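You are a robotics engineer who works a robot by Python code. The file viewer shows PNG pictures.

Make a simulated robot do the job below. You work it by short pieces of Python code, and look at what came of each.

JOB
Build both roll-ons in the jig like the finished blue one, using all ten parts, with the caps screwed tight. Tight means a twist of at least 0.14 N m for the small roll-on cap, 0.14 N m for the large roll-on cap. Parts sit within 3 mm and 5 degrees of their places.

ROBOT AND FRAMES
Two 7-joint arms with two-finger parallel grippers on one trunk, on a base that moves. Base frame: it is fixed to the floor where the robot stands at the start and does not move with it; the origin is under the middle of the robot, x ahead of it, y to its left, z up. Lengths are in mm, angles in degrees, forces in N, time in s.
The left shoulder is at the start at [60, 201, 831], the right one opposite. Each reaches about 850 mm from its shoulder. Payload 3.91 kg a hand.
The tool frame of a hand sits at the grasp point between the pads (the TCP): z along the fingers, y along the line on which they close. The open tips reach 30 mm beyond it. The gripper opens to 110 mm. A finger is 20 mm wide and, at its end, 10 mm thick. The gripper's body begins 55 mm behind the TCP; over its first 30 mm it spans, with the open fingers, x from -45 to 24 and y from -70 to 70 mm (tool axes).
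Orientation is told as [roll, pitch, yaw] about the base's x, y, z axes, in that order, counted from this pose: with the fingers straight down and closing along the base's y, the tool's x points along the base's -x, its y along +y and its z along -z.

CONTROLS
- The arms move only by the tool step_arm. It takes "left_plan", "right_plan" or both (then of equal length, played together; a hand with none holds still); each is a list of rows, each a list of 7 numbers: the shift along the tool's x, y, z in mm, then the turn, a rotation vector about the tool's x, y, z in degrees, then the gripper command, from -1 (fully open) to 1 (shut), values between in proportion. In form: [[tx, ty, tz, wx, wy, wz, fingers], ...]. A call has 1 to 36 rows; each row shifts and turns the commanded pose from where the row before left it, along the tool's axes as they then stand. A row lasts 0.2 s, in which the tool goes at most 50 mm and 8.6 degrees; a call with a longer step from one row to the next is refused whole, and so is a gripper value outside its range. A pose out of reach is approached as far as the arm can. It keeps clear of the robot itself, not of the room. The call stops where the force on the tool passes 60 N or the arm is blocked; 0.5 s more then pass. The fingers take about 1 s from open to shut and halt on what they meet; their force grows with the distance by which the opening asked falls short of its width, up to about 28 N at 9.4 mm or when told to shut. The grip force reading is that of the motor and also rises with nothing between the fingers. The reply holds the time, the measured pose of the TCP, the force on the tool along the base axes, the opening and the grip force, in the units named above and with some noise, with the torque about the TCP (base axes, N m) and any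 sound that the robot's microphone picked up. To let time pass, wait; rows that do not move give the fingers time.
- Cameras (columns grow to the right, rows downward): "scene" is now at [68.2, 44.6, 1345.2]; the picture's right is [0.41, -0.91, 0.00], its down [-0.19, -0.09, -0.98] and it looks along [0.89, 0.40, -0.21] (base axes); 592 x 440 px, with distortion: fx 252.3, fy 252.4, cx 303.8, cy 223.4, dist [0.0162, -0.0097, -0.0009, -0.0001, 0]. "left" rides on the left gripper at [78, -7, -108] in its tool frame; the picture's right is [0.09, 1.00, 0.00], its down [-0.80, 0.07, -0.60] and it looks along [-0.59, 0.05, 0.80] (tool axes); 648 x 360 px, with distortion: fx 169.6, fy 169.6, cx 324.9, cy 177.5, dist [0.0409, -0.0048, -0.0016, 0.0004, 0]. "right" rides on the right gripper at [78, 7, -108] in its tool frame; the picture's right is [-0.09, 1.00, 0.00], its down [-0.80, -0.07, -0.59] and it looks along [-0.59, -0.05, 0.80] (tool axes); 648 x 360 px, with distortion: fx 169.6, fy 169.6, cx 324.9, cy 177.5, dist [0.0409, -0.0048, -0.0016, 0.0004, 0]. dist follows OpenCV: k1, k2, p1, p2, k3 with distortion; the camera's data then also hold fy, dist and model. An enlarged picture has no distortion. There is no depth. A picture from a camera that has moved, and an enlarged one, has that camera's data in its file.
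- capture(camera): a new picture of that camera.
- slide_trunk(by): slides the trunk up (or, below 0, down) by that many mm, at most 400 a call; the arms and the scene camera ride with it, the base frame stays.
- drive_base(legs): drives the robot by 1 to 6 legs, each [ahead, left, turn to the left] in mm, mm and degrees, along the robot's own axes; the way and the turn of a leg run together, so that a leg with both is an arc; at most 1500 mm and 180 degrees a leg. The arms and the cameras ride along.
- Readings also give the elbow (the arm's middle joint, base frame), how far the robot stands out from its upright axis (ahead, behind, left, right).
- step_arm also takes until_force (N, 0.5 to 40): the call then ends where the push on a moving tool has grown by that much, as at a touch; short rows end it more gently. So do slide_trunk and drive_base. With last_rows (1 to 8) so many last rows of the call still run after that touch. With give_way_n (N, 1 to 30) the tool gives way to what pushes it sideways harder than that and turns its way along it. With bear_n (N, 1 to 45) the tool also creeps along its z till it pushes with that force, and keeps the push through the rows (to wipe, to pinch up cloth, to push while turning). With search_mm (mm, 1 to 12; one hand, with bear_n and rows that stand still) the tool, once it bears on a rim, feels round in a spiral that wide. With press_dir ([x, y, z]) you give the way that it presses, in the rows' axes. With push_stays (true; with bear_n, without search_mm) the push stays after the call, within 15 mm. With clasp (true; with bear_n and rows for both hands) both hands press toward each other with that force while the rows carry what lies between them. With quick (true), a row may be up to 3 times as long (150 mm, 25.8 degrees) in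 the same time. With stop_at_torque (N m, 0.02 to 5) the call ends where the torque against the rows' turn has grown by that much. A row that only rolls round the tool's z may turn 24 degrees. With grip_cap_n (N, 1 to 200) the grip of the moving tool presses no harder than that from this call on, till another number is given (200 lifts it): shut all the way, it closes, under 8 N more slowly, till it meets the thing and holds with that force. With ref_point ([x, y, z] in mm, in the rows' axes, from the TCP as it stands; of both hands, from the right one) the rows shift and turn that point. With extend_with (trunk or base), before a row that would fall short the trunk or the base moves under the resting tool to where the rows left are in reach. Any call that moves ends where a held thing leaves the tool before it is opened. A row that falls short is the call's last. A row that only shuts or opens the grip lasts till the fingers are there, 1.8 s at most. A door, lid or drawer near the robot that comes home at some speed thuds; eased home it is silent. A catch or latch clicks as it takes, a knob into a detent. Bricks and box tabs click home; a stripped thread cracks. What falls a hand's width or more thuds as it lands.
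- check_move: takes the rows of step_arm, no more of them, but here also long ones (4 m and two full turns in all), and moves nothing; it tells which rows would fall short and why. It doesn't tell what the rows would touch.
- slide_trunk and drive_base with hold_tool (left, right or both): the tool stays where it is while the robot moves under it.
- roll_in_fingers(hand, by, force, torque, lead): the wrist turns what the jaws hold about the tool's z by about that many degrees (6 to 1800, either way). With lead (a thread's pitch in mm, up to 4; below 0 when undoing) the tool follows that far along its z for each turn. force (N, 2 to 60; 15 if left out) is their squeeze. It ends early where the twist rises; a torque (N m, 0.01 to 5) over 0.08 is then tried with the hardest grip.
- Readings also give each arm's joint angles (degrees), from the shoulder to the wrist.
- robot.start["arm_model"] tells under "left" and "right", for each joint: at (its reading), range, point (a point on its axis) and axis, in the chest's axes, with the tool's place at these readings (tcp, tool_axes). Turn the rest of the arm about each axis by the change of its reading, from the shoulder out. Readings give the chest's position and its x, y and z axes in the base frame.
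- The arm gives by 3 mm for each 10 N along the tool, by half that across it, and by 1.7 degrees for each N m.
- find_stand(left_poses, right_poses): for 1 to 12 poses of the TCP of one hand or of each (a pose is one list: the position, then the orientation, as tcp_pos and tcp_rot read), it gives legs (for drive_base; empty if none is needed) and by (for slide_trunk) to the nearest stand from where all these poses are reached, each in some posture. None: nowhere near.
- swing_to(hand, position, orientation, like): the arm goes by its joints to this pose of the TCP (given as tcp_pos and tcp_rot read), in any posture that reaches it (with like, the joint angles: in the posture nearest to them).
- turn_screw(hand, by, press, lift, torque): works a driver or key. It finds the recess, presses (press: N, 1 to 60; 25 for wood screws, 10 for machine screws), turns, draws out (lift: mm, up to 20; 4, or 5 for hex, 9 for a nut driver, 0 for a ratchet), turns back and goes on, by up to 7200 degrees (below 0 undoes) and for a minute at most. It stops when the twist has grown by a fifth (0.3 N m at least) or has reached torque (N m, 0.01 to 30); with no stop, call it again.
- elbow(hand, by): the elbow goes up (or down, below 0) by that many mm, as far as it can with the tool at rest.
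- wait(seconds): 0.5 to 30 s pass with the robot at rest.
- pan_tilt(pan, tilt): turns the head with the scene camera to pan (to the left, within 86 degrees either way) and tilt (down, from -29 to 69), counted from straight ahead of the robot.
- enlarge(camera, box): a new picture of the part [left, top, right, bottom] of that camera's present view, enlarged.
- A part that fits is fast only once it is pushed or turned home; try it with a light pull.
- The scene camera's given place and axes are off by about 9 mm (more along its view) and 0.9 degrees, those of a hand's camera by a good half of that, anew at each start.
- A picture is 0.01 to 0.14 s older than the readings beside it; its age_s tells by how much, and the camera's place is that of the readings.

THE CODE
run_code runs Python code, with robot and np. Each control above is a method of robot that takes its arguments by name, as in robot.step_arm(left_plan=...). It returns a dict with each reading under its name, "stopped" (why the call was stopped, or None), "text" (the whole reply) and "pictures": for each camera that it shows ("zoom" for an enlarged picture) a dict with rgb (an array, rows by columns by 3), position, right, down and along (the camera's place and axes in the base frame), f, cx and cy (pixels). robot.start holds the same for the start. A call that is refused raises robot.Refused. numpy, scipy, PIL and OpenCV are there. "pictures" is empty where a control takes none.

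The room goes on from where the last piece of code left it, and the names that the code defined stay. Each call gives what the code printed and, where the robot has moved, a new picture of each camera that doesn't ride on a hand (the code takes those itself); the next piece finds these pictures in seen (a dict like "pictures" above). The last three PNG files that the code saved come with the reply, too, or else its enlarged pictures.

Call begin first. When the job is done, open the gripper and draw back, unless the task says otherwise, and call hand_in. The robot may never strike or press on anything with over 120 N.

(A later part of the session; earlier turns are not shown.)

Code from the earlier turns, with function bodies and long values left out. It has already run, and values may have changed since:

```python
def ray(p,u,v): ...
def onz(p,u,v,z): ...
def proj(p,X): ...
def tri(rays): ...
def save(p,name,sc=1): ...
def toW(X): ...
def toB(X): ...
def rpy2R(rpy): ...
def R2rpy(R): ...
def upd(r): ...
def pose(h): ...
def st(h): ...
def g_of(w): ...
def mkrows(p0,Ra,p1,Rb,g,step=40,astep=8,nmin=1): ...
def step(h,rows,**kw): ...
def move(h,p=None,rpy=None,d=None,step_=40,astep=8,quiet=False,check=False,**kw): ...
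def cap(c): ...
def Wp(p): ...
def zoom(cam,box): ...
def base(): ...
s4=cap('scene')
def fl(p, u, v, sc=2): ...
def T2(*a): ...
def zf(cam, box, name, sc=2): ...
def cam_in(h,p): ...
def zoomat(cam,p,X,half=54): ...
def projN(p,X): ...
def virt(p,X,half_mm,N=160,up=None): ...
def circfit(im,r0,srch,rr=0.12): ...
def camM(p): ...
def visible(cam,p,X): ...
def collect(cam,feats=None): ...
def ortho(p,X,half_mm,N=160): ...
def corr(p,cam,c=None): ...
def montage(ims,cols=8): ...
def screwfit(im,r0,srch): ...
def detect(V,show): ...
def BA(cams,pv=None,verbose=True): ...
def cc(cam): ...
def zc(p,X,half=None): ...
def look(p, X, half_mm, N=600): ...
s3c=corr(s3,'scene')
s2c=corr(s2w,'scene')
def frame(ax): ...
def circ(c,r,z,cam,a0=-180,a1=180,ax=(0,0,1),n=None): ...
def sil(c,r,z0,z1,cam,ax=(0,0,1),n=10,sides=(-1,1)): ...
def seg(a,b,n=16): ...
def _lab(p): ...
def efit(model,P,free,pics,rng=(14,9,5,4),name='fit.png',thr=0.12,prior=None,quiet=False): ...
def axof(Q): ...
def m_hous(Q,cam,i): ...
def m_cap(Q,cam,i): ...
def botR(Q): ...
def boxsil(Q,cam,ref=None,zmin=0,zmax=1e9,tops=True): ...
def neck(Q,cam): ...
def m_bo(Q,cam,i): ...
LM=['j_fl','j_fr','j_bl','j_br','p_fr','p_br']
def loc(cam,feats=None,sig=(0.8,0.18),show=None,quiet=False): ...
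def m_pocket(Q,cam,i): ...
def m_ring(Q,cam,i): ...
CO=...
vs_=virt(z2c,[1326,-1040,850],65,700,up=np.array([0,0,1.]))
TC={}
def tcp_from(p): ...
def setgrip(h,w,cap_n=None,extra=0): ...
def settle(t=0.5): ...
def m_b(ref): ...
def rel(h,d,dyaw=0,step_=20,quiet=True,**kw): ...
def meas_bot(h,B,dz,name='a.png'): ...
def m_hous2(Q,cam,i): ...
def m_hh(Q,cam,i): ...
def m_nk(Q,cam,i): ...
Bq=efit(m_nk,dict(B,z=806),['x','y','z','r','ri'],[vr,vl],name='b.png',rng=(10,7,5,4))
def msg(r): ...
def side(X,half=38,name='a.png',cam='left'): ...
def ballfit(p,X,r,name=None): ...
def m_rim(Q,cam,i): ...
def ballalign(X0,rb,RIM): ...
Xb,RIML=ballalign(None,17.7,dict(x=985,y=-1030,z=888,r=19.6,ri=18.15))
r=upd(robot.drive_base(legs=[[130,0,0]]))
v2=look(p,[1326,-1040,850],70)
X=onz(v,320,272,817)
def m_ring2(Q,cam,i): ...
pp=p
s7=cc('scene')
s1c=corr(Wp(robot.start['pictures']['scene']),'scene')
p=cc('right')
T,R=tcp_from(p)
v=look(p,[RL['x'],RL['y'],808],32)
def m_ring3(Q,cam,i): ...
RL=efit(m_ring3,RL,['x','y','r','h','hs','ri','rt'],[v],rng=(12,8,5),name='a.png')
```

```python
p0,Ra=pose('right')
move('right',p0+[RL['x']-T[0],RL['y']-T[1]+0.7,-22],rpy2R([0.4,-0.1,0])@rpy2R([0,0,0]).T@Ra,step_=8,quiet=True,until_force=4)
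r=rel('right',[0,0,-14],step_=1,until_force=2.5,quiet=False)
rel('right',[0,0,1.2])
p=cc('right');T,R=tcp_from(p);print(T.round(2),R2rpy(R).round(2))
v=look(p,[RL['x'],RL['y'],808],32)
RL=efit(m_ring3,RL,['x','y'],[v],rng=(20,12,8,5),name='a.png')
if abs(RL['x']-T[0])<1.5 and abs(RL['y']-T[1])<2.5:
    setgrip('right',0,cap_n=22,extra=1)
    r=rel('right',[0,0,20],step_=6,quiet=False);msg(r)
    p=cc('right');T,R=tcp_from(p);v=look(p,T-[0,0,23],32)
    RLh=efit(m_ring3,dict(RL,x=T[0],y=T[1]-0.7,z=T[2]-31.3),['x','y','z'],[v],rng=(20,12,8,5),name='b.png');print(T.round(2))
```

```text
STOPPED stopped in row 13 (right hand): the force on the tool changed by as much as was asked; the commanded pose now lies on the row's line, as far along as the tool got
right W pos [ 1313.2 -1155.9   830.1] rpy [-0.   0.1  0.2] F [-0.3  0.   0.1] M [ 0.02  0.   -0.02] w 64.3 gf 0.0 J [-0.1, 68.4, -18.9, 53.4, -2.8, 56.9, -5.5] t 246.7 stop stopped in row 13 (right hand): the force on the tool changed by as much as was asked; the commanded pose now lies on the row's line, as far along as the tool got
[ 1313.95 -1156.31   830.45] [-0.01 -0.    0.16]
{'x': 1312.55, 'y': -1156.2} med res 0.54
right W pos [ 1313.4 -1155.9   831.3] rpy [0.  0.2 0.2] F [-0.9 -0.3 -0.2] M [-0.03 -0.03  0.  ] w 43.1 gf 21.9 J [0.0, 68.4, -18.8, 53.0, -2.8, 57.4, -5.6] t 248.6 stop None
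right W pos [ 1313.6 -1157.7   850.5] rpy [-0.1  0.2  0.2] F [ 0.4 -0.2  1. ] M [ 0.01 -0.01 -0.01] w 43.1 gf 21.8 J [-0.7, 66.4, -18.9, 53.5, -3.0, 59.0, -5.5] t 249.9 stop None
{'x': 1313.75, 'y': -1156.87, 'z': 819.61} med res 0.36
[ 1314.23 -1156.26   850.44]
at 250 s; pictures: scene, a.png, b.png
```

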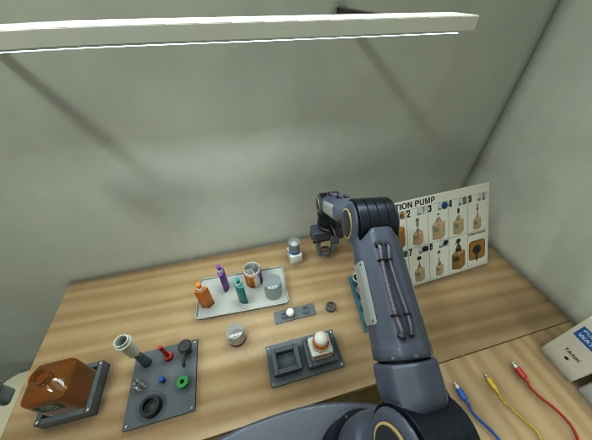

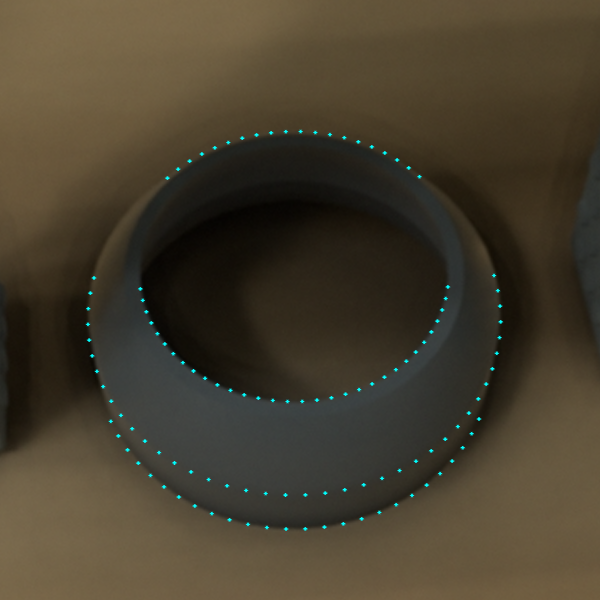

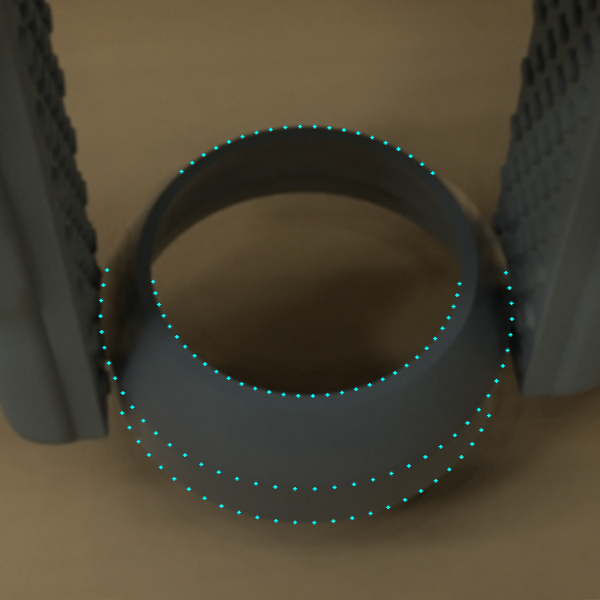

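```python
rel('right',[0,0,130],step_=25)
move('right',[1150,-1100,1020],[0,0,0],step_=30,quiet=True)
r=upd(robot.drive_base(legs=[[-130,0,0]]));print(r['stopped']);base()
r=upd(robot.slide_trunk(by=-40));print(r['stopped']);st('right')
move('right',[986,-1028.7,980],[0,0,0],step_=25,quiet=True)
move('right',[986,-1028.7,945],[0,0,0],step_=12)
move('left',[985,-800,1020],[0,-45,-90],quiet=True)
move('left',[985,-890,915],[0,-45,-90]);settle()
pr=loc('right');T,R=tcp_from(pr);print(T.round(2),R2rpy(R).round(2))
pl=loc('left')
vr=look(pr,[985,-1030,905],38);vl=look(pl,[985,-1030,900],38)
save(np.hstack([vr['rgb'],vl['rgb']]),'b.png')
```

```text
None
base W [ 546.1 -889.     0. ] -0.09999999999999432 chest z 1088.2 [518.0, 287.0, 479.0, 302.0]
None
right W pos [ 1020.5 -1098.8   979.7] rpy [0. 0. 0.] F [-0.6 -0.2 -0.3] M [-0.01  0.01  0.  ] w 43.1 gf 21.4 J [-22.4, 28.3, -23.1, 96.8, -11.0, 57.8, 7.7] t 256.0 stop None
right W pos [  985.6 -1029.1   945.5] rpy [ 0.   0.1 -0. ] F [-0.1 -0.3 -0.3] M [-0.02 -0.01  0.07] w 43.1 gf 22.0 J [-30.0, 30.9, -21.3, 105.7, -11.7, 49.6, 19.1] t 258.2 stop None
left W pos [ 984.5 -887.9  917.4] rpy [ -0.1 -44.8 -89.7] F [-0.2  0.7 -0.1] M [ 0.   -0.02  0.01] w 109.5 gf 0.0 J [20.0, 47.1, 38.4, 108.7, -5.6, 27.5, -77.3] t 263.2 stop None
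right loc ['j_fl', 'j_fr', 'j_bl', 'p_br'] [ 0.26  0.31 -0.21 -0.   -0.04 -0.1 ] rms 0.026
[  985.61 -1028.49   945.54] [-0.05 -0.02 -0.11]
left loc ['j_fl', 'j_bl'] [ 0.33 -0.57 -0.2   0.1   0.02  0.07] rms 0.008
at 264 s; pictures: scene, b.png
```

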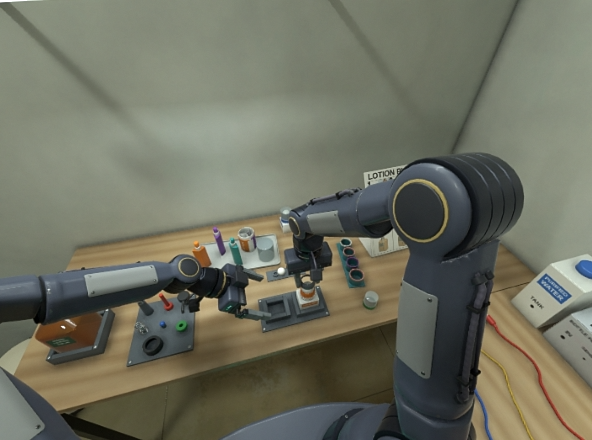

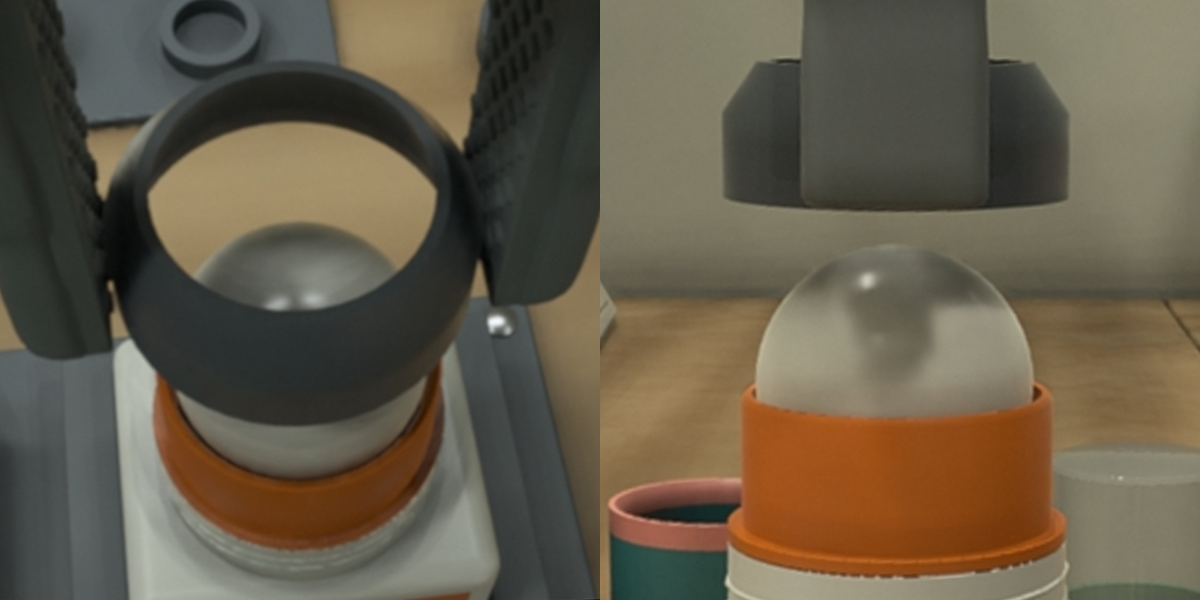

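```python
def m_ringh(Q,cam,i):
    c=[Q['x'],Q['y'],Q['z']];ax=axof(Q)
    if i==0: return [circ(c,Q['ri'],Q['h'],cam,-60,60,ax),circ(c,Q['rt'],Q['h'],cam,135,225,ax),circ(c,Q['r'],0,cam,-55,55,ax)]
    return sil(c,Q['r'],1,Q['hs']-1,cam,ax)+[circ(c,Q['r'],0,cam,38,80,ax),circ(c,Q['r'],0,cam,-80,-38,ax)]
def m_rim2(Q,cam,i):
    c=[Q['x'],Q['y'],Q['z']];ax=axof(Q)
    if i==0: return [circ(c,Q['rf'],-Q['df'],cam,-65,65,ax)]
    return sil(c,Q['r'],-Q['df']+4,-2,cam,ax)+[circ(c,Q['rf'],-Q['df'],cam,-60,60,ax)]
def ringalign(RG,RIM,dz=31,half=38):
    pr=loc('right');T,R=tcp_from(pr);pl=loc('left');print('tcp',T.round(2),R2rpy(R).round(2))
    c=[RIM['x'],RIM['y'],RIM['z']+4]
    vr=look(pr,c,half);vl=look(pl,c,half)
    RG=efit(m_ringh,dict(RG,x=T[0]-0.3,y=T[1]-0.6,z=T[2]-dz,tx=0,ty=0),['x','y','z'],[vr,vl],rng=(14,9,5),name=None,quiet=True)
    RG=efit(m_ringh,RG,['x','y','z','tx','h','r'],[vr,vl],rng=(5,4),name='a.png')
    RIM=efit(m_rim2,RIM,['x','y','z'],[vr,vl],name='b.png',rng=(10,7,5,4));return RG,RIM
RIML.update(rf=21.72,df=18.2)
rel('right',[0,0,-20],step_=5,until_force=3);settle()
RG,RIML=ringalign(dict(RLh,hs=10,h=17),RIML)
```

```text
right loc ['j_fl', 'j_fr', 'j_bl', 'p_br'] [ 0.2  -0.58  1.37  0.11 -0.12 -0.  ] rms 0.045
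left loc ['j_fl', 'j_bl'] [ 0.33 -0.59 -0.2   0.1   0.02  0.08] rms 0.009
tcp [  985.14 -1028.68   925.55] [-0.08 -0.04 -0.11]
{'x': 985.1, 'y': -1029.43, 'z': 893.2, 'tx': -0.33, 'h': 17.18, 'r': 21.53} med res 0.17
{'x': 985.62, 'y': -1029.94, 'z': 887.85} med res 0.77
at 266 s; pictures: scene, a.png, b.png
```

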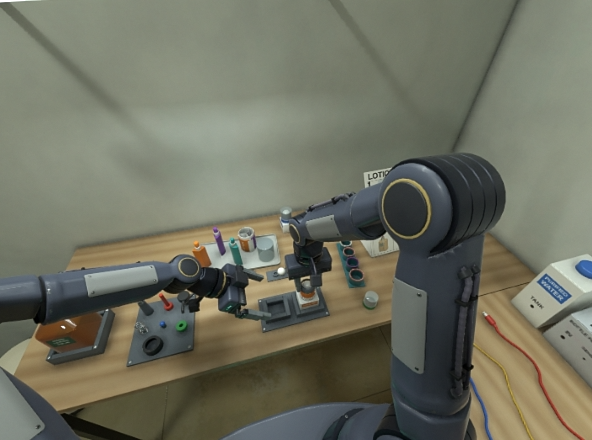

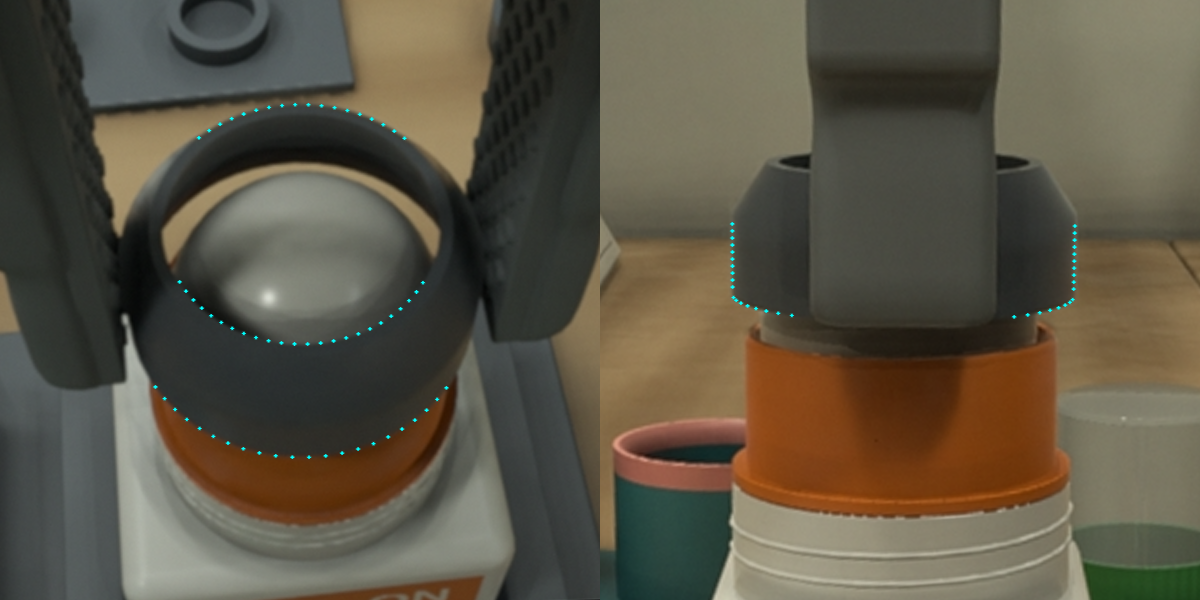

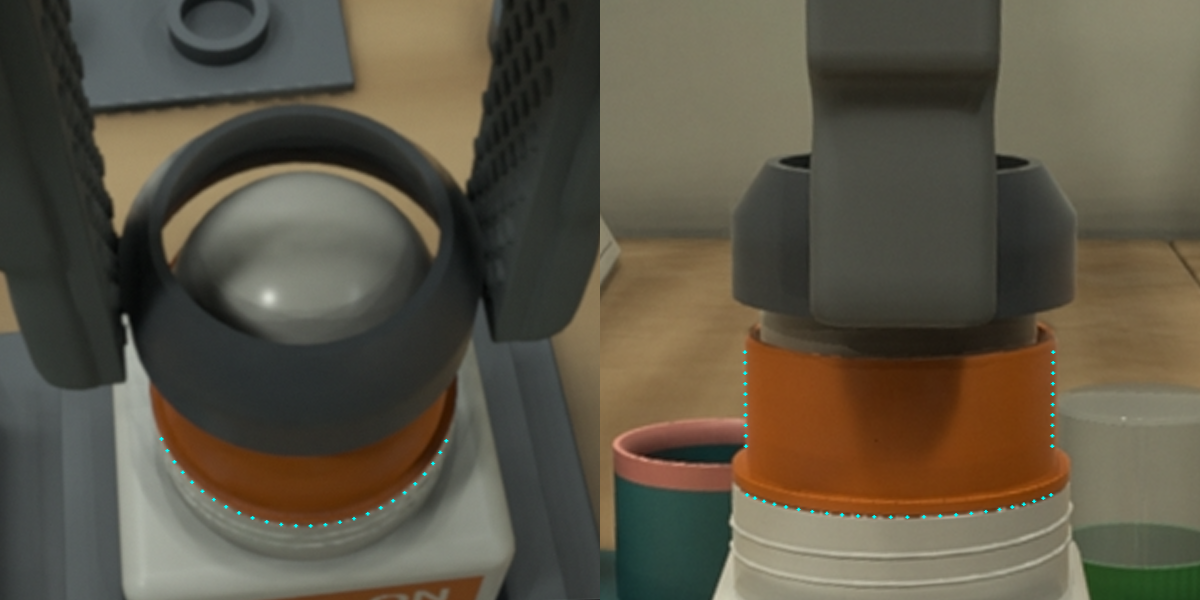

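```python
rel('right',[0.3,-0.3,0])
r=rel('right',[0,0,-18],step_=1.0,until_force=7,quiet=False);msg(r)
v=side([985,-1030,890])
```

```text
STOPPED stopped in row 16 (right hand): the force on the tool changed by as much as was asked; the commanded pose now lies on the row's line, as far along as the tool got
right W pos [  984.  -1030.    913.7] rpy [0. 0. 0.] F [ 0.8 -0.  -0.7] M [0.01 0.02 0.  ] w 43.1 gf 21.6 J [-28.4, 34.3, -21.1, 107.4, -11.6, 44.2, 18.9] t 269.6 stop stopped in row 16 (right hand): the force on the tool changed by as much as was asked; the commanded pose now lies on the row's line, as far along as the tool got
MSG: ['heard: snap', "stopped in row 16 (right hand): the force on the tool changed by as much as was asked; the commanded pose now lies on the row's line, as far along as the tool got"]
at 270 s; pictures: scene, a.png
```

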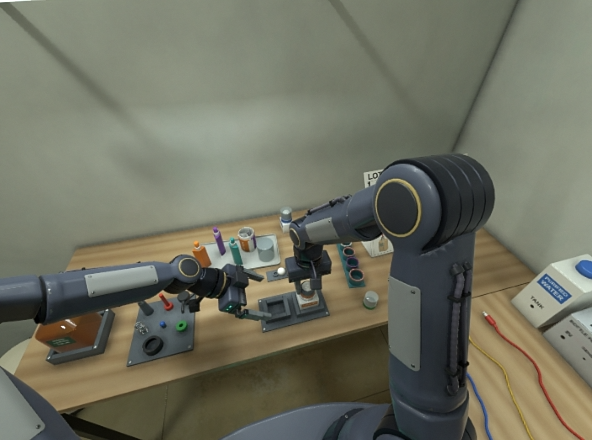

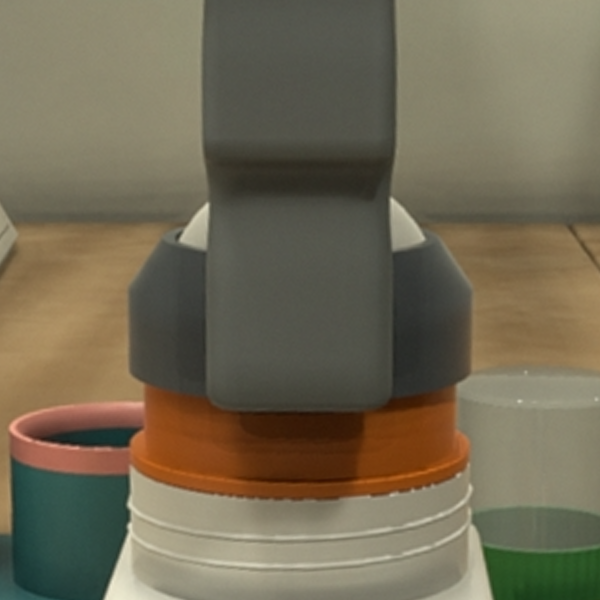

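```python
def seat_test(X,f=12,open_w=66):
    r=step('right',[[0,0,0,0,0,0,1]]*5,bear_n=f);msg(r);st('right')
    v1=side(X,name=None)
    r=rel('right',[0,0,f*0.33+4.5],step_=1.5,quiet=False);msg(r)
    v2=side(X,name=None)
    r=rel('right',[0,0,-9],step_=1,until_force=3,quiet=False);msg(r)
    r=setgrip('right',open_w);msg(r)
    rel('right',[0,0,60],step_=15)
    v3=side(X,name=None)
    save(np.hstack([v1['rgb'],v2['rgb'],v3['rgb']]),'a.png',0.75)
seat_test([985,-1030,885])
```

```text
right W pos [  984.1 -1030.1   913.3] rpy [ 0.1 -0.1  0. ] F [-0.6  0.3 12.5] M [0.02 0.01 0.  ] w 43.1 gf 21.6 J [-28.2, 34.4, -21.0, 107.4, -11.6, 44.0, 18.8] t 270.7 stop None
right W pos [  985.  -1030.1   917.9] rpy [0. 0. 0.] F [-0.7  0.5  0. ] M [ 0.03 -0.    0.01] w 43.1 gf 21.7 J [-28.5, 33.8, -21.1, 107.2, -11.7, 44.9, 18.8] t 272.2 stop None
STOPPED stopped in row 6 (right hand): the force on the tool changed by as much as was asked; the commanded pose now lies on the row's line, as far along as the tool got
right W pos [  983.5 -1029.5   913.3] rpy [0. 0. 0.] F [ 1.   0.2 -0.7] M [-0.02 -0.01 -0.02] w 43.1 gf 22.1 J [-28.3, 34.3, -21.0, 107.4, -11.6, 44.2, 18.9] t 273.9 stop stopped in row 6 (right hand): the force on the tool changed by as much as was asked; the commanded pose now lies on the row's line, as far along as the tool got
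MSG: ["stopped in row 6 (right hand): the force on the tool changed by as much as was asked; the commanded pose now lies on the row's line, as far along as the tool got"]
right W pos [  983.1 -1029.7   913. ] rpy [ 0.   0.1 -0. ] F [ 0.2 -0.1  0.5] M [0.04 0.05 0.  ] w 66.2 gf 0.1 J [-28.3, 34.3, -21.0, 107.4, -11.6, 44.2, 18.9] t 274.7 stop None
at 276 s; pictures: scene, a.png
```

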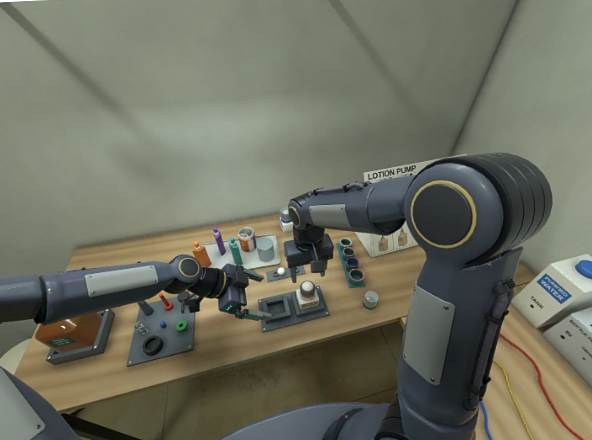

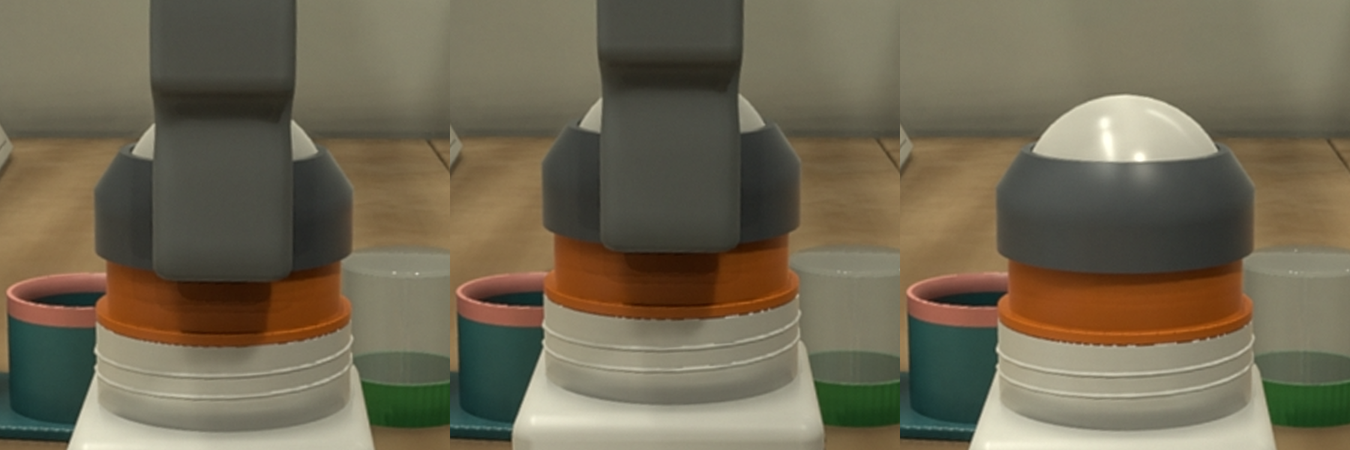

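```python
move('left',[960,-780,1000],[0,-45,-90],quiet=True)
move('left',[880,-540,1080],[0,-30,-90],quiet=True)
setgrip('right',72)
move('right',[1083,-812,975],[0,0,0],step_=30,quiet=True)
move('right',[1083,-812,905],[0,0,0],step_=20);settle()
p=loc('right');T,R=tcp_from(p);print(T.round(2),R2rpy(R).round(2))
v=look(p,[1083,-812.5,828],45)
def m_cap2(Q,cam,i):
    c=[Q['x'],Q['y'],Q['z']];ax=axof(Q)
    return [circ(c,Q['r'],Q['h'],cam,100,260,ax),circ(c,Q['rb'],0,cam,-65,65,ax)]
CO=efit(m_cap2,CO,['x','y'],[v],rng=(20,12,8,5),name='a.png')
```

```text
right W pos [  985.  -1029.3   975. ] rpy [-0.1  0.1  0. ] F [ 0.3 -0.3 -1.4] M [0.   0.   0.02] w 72.4 gf 0.1 J [-31.4, 27.6, -21.1, 103.8, -12.3, 55.1, 19.5] t 279.7 stop None
right W pos [1083.2 -811.7  903.6] rpy [-0.1  0.  -0.2] F [ 0.7 -0.4 -0.4] M [ 0.02  0.02 -0.03] w 72.4 gf 0.1 J [-37.6, 64.1, -13.8, 64.1, -5.5, 62.9, 33.3] t 283.6 stop None
right loc ['j_bl', 'j_br', 'p_br'] [-1.24 -0.36 -0.4   0.09 -0.05 -0.04] rms 0.012
[1082.98 -813.05  904.04] [-0.23  0.11 -0.1 ]
{'x': 1083.7, 'y': -812.3} med res 0.72
at 284 s; pictures: scene, a.png
```

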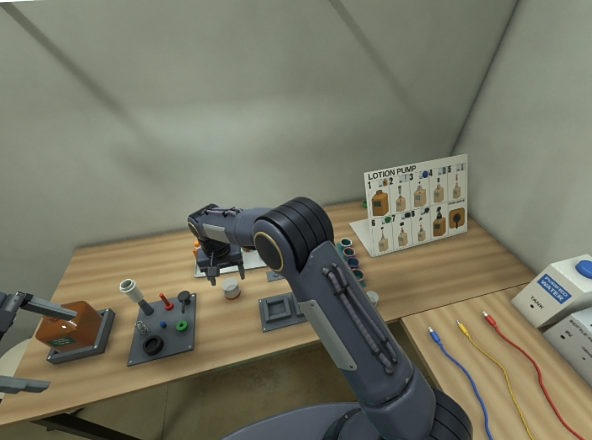

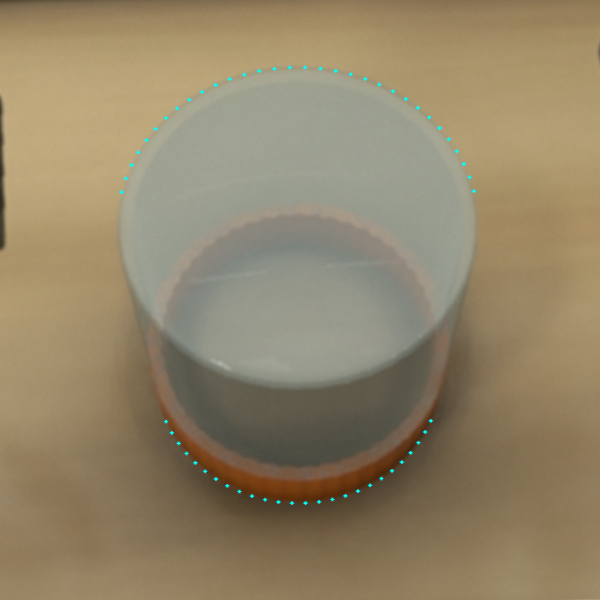

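```python
TC['right']=(TC['right'][0]+np.array([0,0.6,0]),TC['right'][1])
T,R=tcp_from(p)
rel('right',[CO['x']-T[0],CO['y']-T[1],848.5-T[2]],step_=8,until_force=4);settle()
p=loc('right');T,R=tcp_from(p);print(T.round(2),R2rpy(R).round(2))
v=look(p,[1083,-812.5,828],45)
CO=efit(m_cap2,CO,['x','y'],[v],rng=(20,12,8,5),name='a.png')
if abs(CO['x']-T[0])<3 and abs(CO['y']-T[1])<3:
    rel('right',[CO['x']-T[0],CO['y']-T[1],0]);settle()
    setgrip('right',0,cap_n=20,extra=1)
    r=rel('right',[0,0,20],step_=6,quiet=False);msg(r)
    p=cc('right');T,R=tcp_from(p);v=look(p,T-[0,0,22],45)
    COh=efit(m_cap2,dict(CO,x=T[0],y=T[1],z=T[2]-48.3),['x','y','z'],[v],rng=(20,12,8,5),name='b.png',prior=dict(z=0.1));print(T.round(2))
```

```text
right loc ['j_bl', 'p_br'] [-0.04 -0.33 -0.46  0.07  0.01 -0.06] rms 0.005
[1083.51 -812.87  849.45] [-0.13  0.06 -0.07]
{'x': 1083.61, 'y': -812.42} med res 0.59
right W pos [1084.7 -810.3  849. ] rpy [ 0.  -0.2 -0.1] F [ 0.6 -0.4  2.4] M [ 0.05 -0.01 -0.02] w 47.9 gf 17.1 J [-36.0, 69.1, -13.6, 65.1, -5.5, 56.4, 33.4] t 290.0 stop None
right W pos [1083.7 -811.2  869.9] rpy [-0.  -0.1 -0.1] F [-0.7  0.1 -1.2] M [ 0.02 -0.02  0.02] w 47.9 gf 17.1 J [-36.6, 67.2, -13.6, 64.7, -5.5, 58.7, 33.4] t 291.2 stop None
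{'x': 1084.78, 'y': -811.31, 'z': 818.74} med res 0.25
[1084.46 -811.22  868.35]
at 291 s; pictures: scene, a.png, b.png
```

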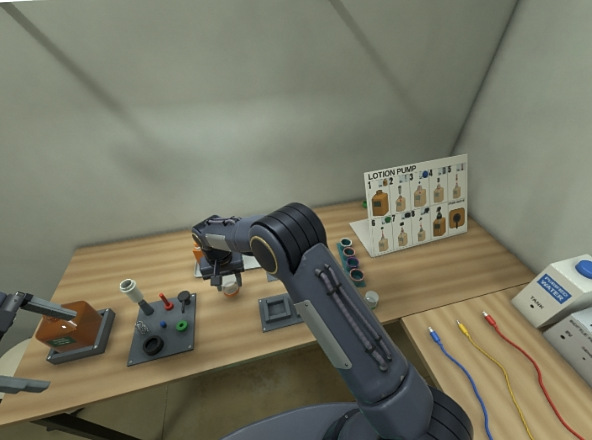

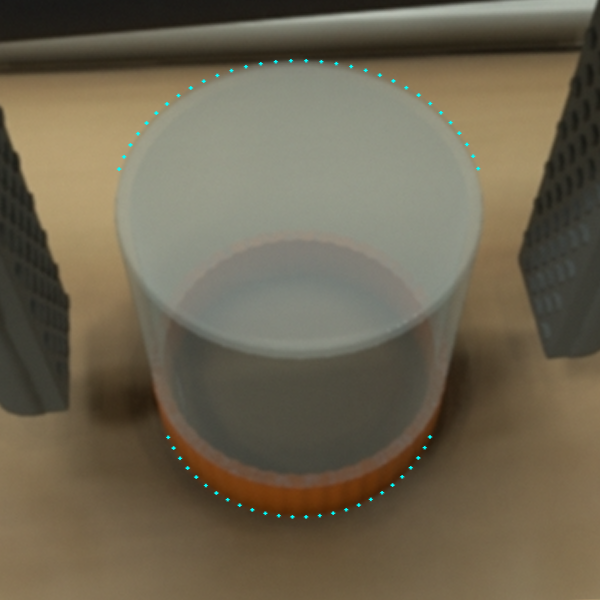

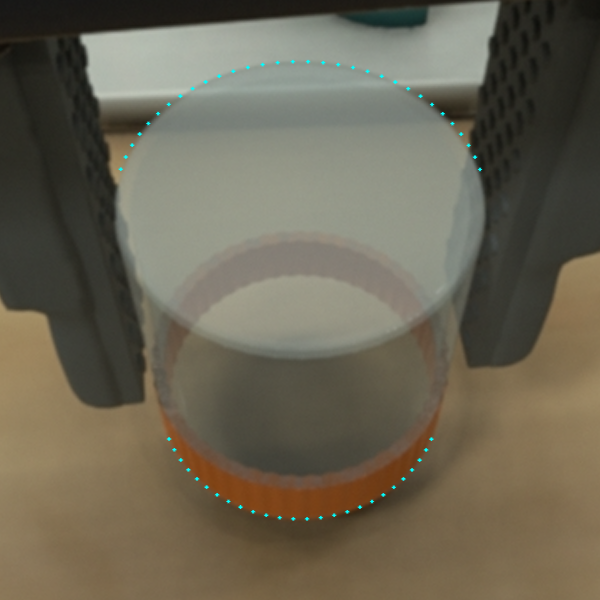

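```python
rel('right',[0,0,125],step_=25)
move('right',[984.5,-1030,993],[0,0,0],step_=30,quiet=True)
move('right',[984.5,-1030,960],[0,0,0],step_=10)
move('left',[985,-780,1010],[0,-45,-90],quiet=True)
move('left',[985,-860,915],[0,-45,-90]);settle()
def m_caph(Q,cam,i):
    c=[Q['x'],Q['y'],Q['z']];ax=axof(Q)
    if i==0: return [circ(c,Q['r'],Q['h'],cam,115,245,ax),circ(c,Q['rb'],0,cam,-60,60,ax)]
    return sil(c,Q['rb'],1,Q['hb']-1,cam,ax)+sil(c,Q['r'],Q['hb']+4,Q['h']-4,cam,ax)+[circ(c,Q['rb'],0,cam,-75,75,ax)]
def capalign(C,BT,dz,half=52,zc_=None):
    pr=loc('right');T,R=tcp_from(pr);pl=loc('left');print('tcp',T.round(2),R2rpy(R).round(2))
    c=[BT['x'],BT['y'],zc_ or (T[2]-dz)]
    vr=look(pr,c,half);vl=look(pl,c,half)
    C=efit(m_caph,dict(C,x=T[0],y=T[1],z=T[2]-dz,tx=0,ty=0),['x','y','z'],[vr,vl],rng=(14,9,5),name=None,quiet=True)
    C=efit(m_caph,C,['x','y','z','tx'],[vr,vl],rng=(5,4),name='a.png')
    def m(Q,cam,i):
        c=[Q['x'],Q['y'],Q['z']]
        if i==0: return boxsil(Q,cam,BT,zmin=25,tops=False)
        return sil(c,Q['r'],Q['h']-3,Q['h']-0.5,cam,n=4)+sil(c,Q['r'],Q['hb']+1,Q['hb']+4,cam,n=4)+boxsil(Q,cam,BT,zmin=35,tops=False)
    BT=efit(m,BT,['x','y'],[vr,vl],name='b.png',rng=(10,7,5,4));return C,BT
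Cq,Bq=capalign(COh,Bq,49.4,zc_=895,half=60)
```

```text
right W pos [  985.2 -1030.7   960.5] rpy [0.1 0.  0.4] F [-0.   1.1  0.3] M [ 0.03 -0.03  0.01] w 47.9 gf 16.4 J [-30.2, 29.0, -21.0, 104.9, -12.1, 52.2, 18.6] t 296.3 stop None
left W pos [ 986.4 -860.5  913.5] rpy [ -0.2 -45.  -89.9] F [-0.2 -0.  -0.2] M [0.01 0.02 0.03] w 109.5 gf 0.0 J [26.0, 46.9, 41.1, 109.1, -7.6, 30.3, -79.2] t 300.2 stop None
right loc ['j_fl', 'j_fr', 'j_bl', 'p_br'] [ 0.17 -0.11  0.21  0.01 -0.11 -0.08] rms 0.029
left loc ['j_fl', 'j_bl'] [ 0.28 -0.11 -0.41  0.05 -0.01  0.15] rms 0.017
tcp [  985.32 -1031.48   959.86] [ 0.04 -0.03  0.37]
{'x': 986.11, 'y': -1031.57, 'z': 908.63, 'tx': 0.24} med res 0.22
{'x': 985.0, 'y': -1030.06} med res 0.48
at 301 s; pictures: scene, a.png, b.png
```

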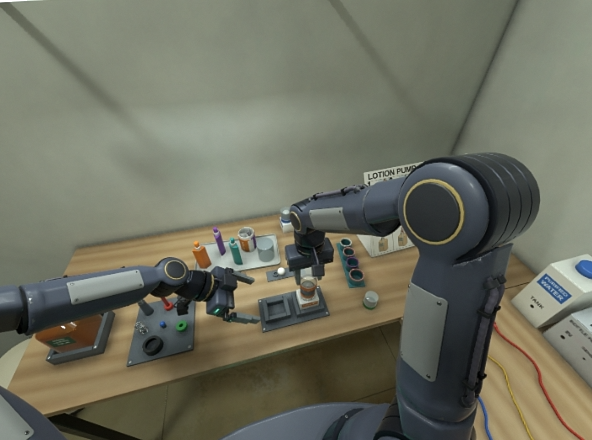

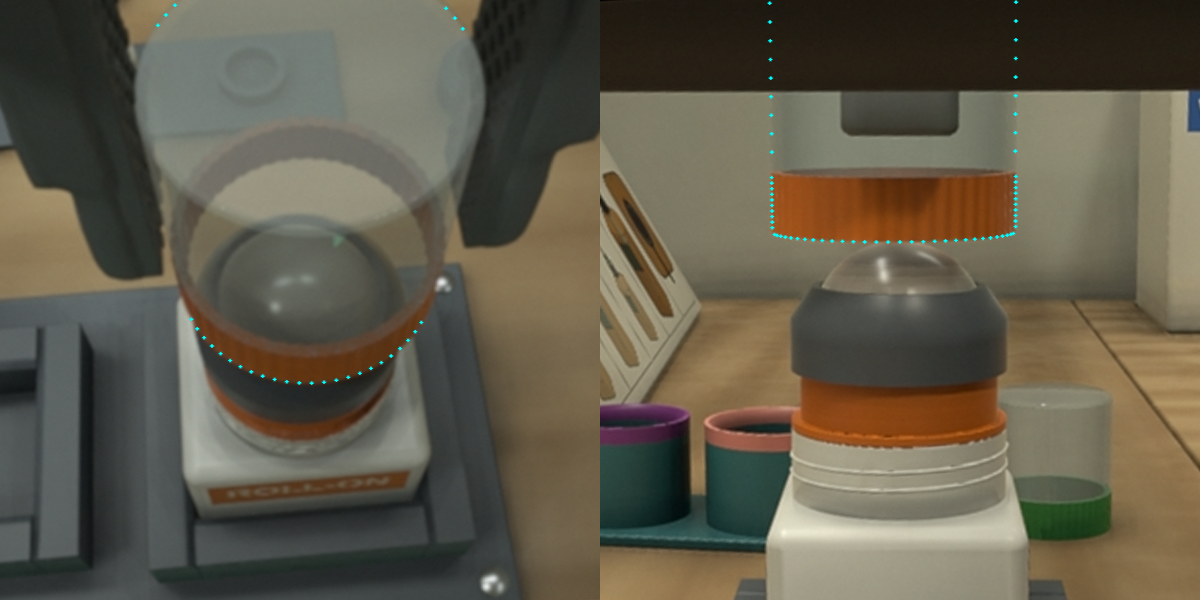

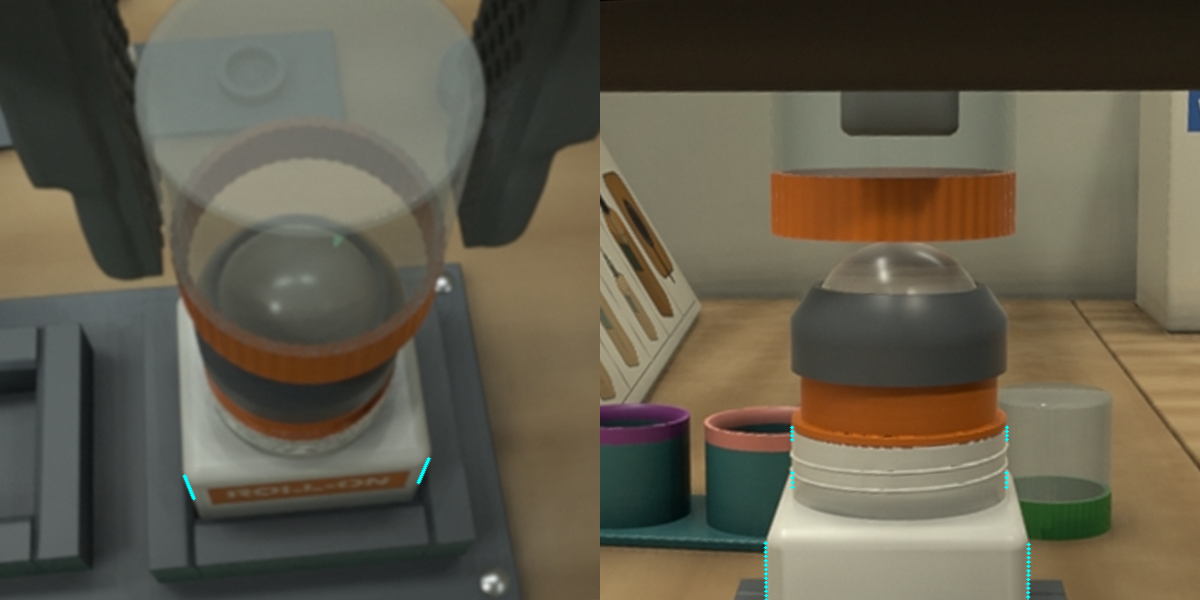

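```python
rel('right',[Bq['x']-Cq['x'],Bq['y']-Cq['y'],-10],step_=4,until_force=3);settle()
Cq,Bq=capalign(Cq,Bq,51,zc_=890,half=60)
e=np.array([Bq['x']-Cq['x'],Bq['y']-Cq['y']]);print(e)
if np.abs(e).max()<1.2:
    rel('right',[e[0],e[1],0])
    r=rel('right',[0,0,-45],step_=1.5,until_force=3,quiet=False);msg(r)
    v=side([985,-1030,880],45,'c.png')
```

```text
right loc ['j_fl', 'j_fr', 'j_bl', 'p_br'] [ 0.62  0.72  0.27 -0.01 -0.05  0.02] rms 0.03
left loc ['j_fl', 'j_bl'] [ 0.25 -0.08 -0.44  0.05 -0.02  0.15] rms 0.018
tcp [  984.42 -1029.96   949.6 ] [ 0.06 -0.04  0.37]
{'x': 985.26, 'y': -1030.08, 'z': 898.52, 'tx': 0.22} med res 0.23
{'x': 984.98, 'y': -1030.05} med res 0.49
[-0.2838878   0.02493173]
STOPPED stopped in row 10 (right hand): the force on the tool changed by as much as was asked; the commanded pose now lies on the row's line, as far along as the tool got
right W pos [  982.8 -1029.2   939.8] rpy [0.1 0.  0.4] F [-0.8 -0.3  0. ] M [-0.02 -0.01 -0.02] w 47.9 gf 17.3 J [-29.4, 31.1, -20.8, 106.5, -12.0, 48.4, 18.9] t 305.7 stop stopped in row 10 (right hand): the force on the tool changed by as much as was asked; the commanded pose now lies on the row's line, as far along as the tool got
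MSG: ["stopped in row 10 (right hand): the force on the tool changed by as much as was asked; the commanded pose now lies on the row's line, as far along as the tool got"]
at 306 s; pictures: scene, a.png, b.png, c.png
```

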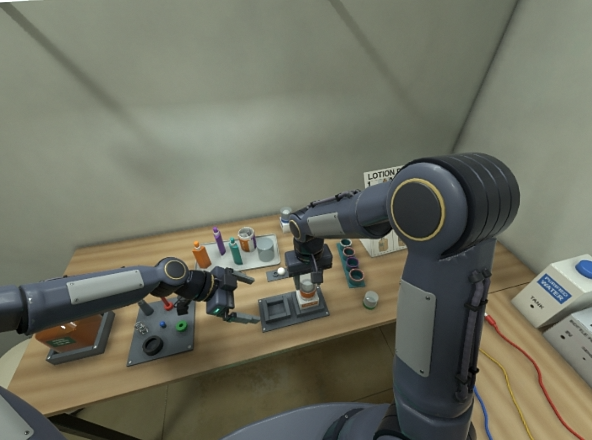

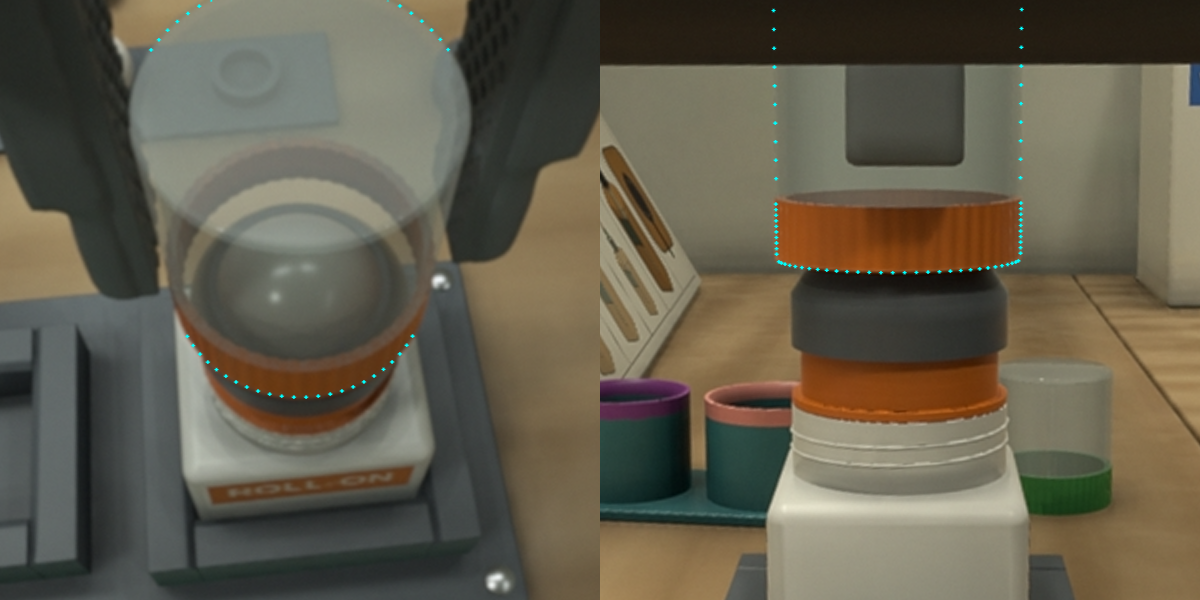

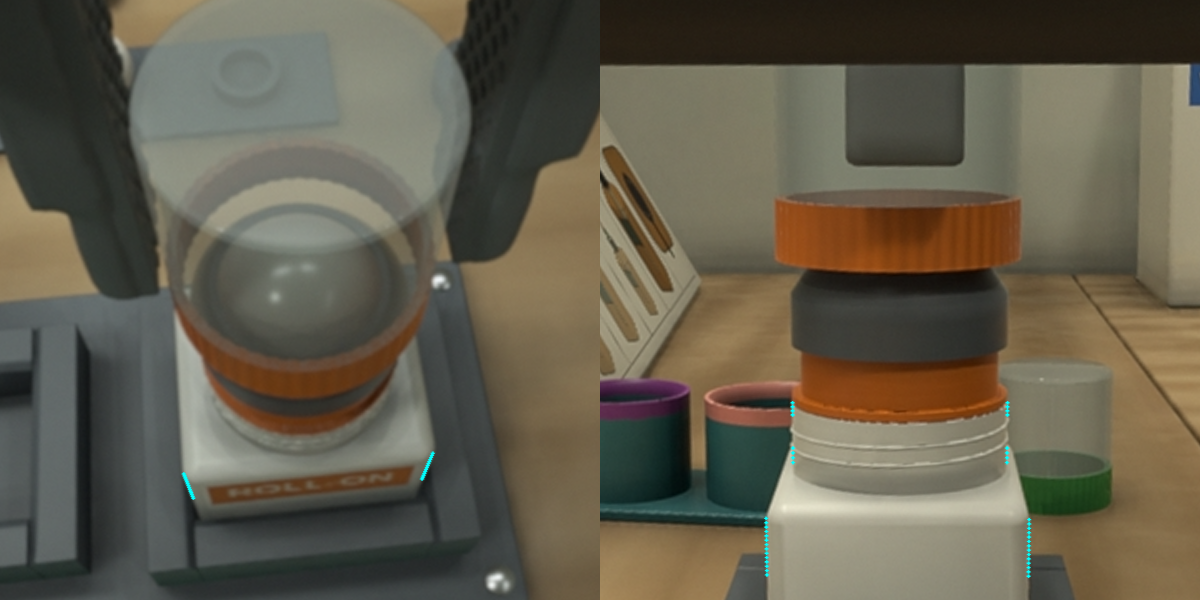

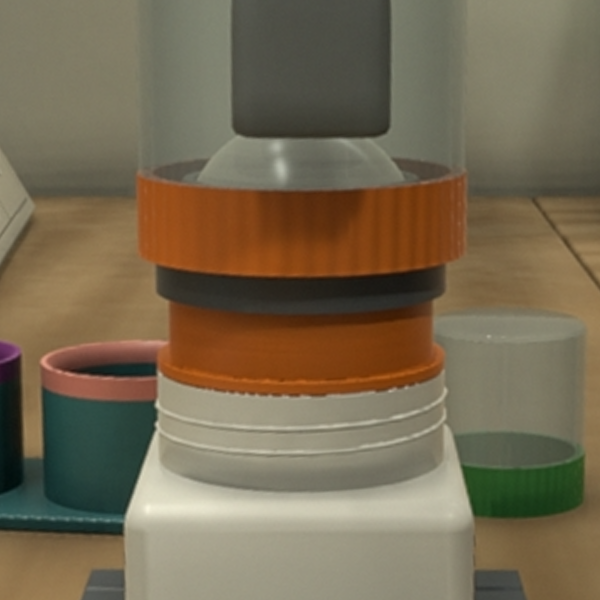

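```python
r=rel('right',[0,0,-30],step_=1.0,until_force=5,quiet=False);msg(r)
v=side([985,-1030,880],45,'c.png')
```

```text
STOPPED stopped in row 15 (right hand): the force on the tool changed by as much as was asked; the commanded pose now lies on the row's line, as far along as the tool got
right W pos [  982.1 -1028.1   927.9] rpy [0.1 0.  0.4] F [0.4 0.1 2. ] M [-0.03 -0.03 -0.03] w 47.9 gf 17.1 J [-28.9, 32.4, -20.7, 107.1, -12.0, 46.5, 18.9] t 309.1 stop stopped in row 15 (right hand): the force on the tool changed by as much as was asked; the commanded pose now lies on the row's line, as far along as the tool got
MSG: ["stopped in row 15 (right hand): the force on the tool changed by as much as was asked; the commanded pose now lies on the row's line, as far along as the tool got"]
at 309 s; pictures: scene, c.png
```

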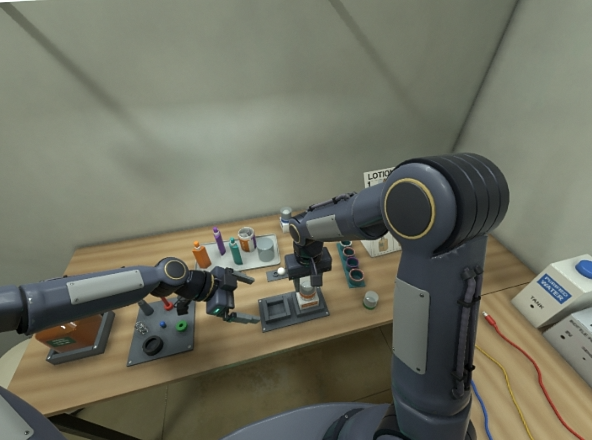

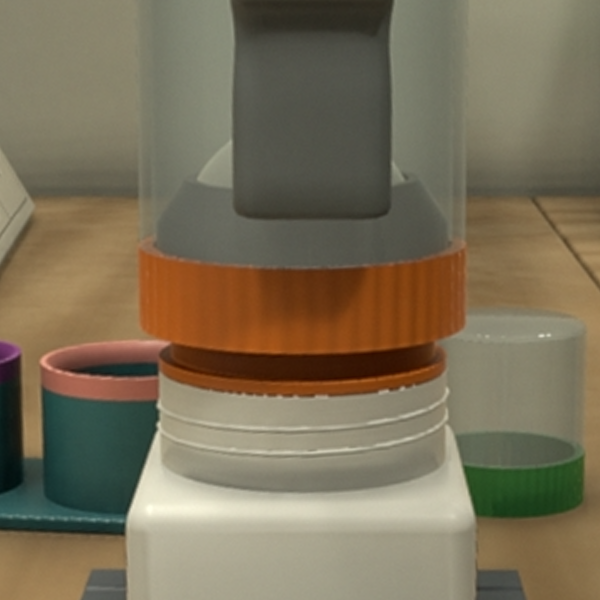

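```python
r=settle(1.0);print(toW(r['right_mean force']));st('right')
Cq,Bq=capalign(Cq,Bq,51,zc_=885,half=55)
```

```text
[0.2363167  0.57162437 1.38      ]
right W pos [  982.  -1028.3   927.9] rpy [0.1 0.  0.4] F [0.5 0.4 2.4] M [ 0.   -0.01 -0.02] w 47.9 gf 16.5 J [-28.9, 32.4, -20.8, 107.1, -12.0, 46.4, 18.9] t 310.1 stop None
right loc ['j_fl', 'j_fr', 'j_bl', 'p_br'] [-0.42  0.68  0.18 -0.01 -0.13  0.04] rms 0.05
left loc ['j_fl', 'j_bl'] [ 0.27 -0.1  -0.38  0.05 -0.01  0.15] rms 0.017
tcp [  983.73 -1028.72   927.42] [ 0.01 -0.08  0.41]
{'x': 984.68, 'y': -1028.91, 'z': 876.42, 'tx': 0.11} med res 0.25
{'x': 984.62, 'y': -1029.67} med res 0.5
at 310 s; pictures: scene, a.png, b.png
```

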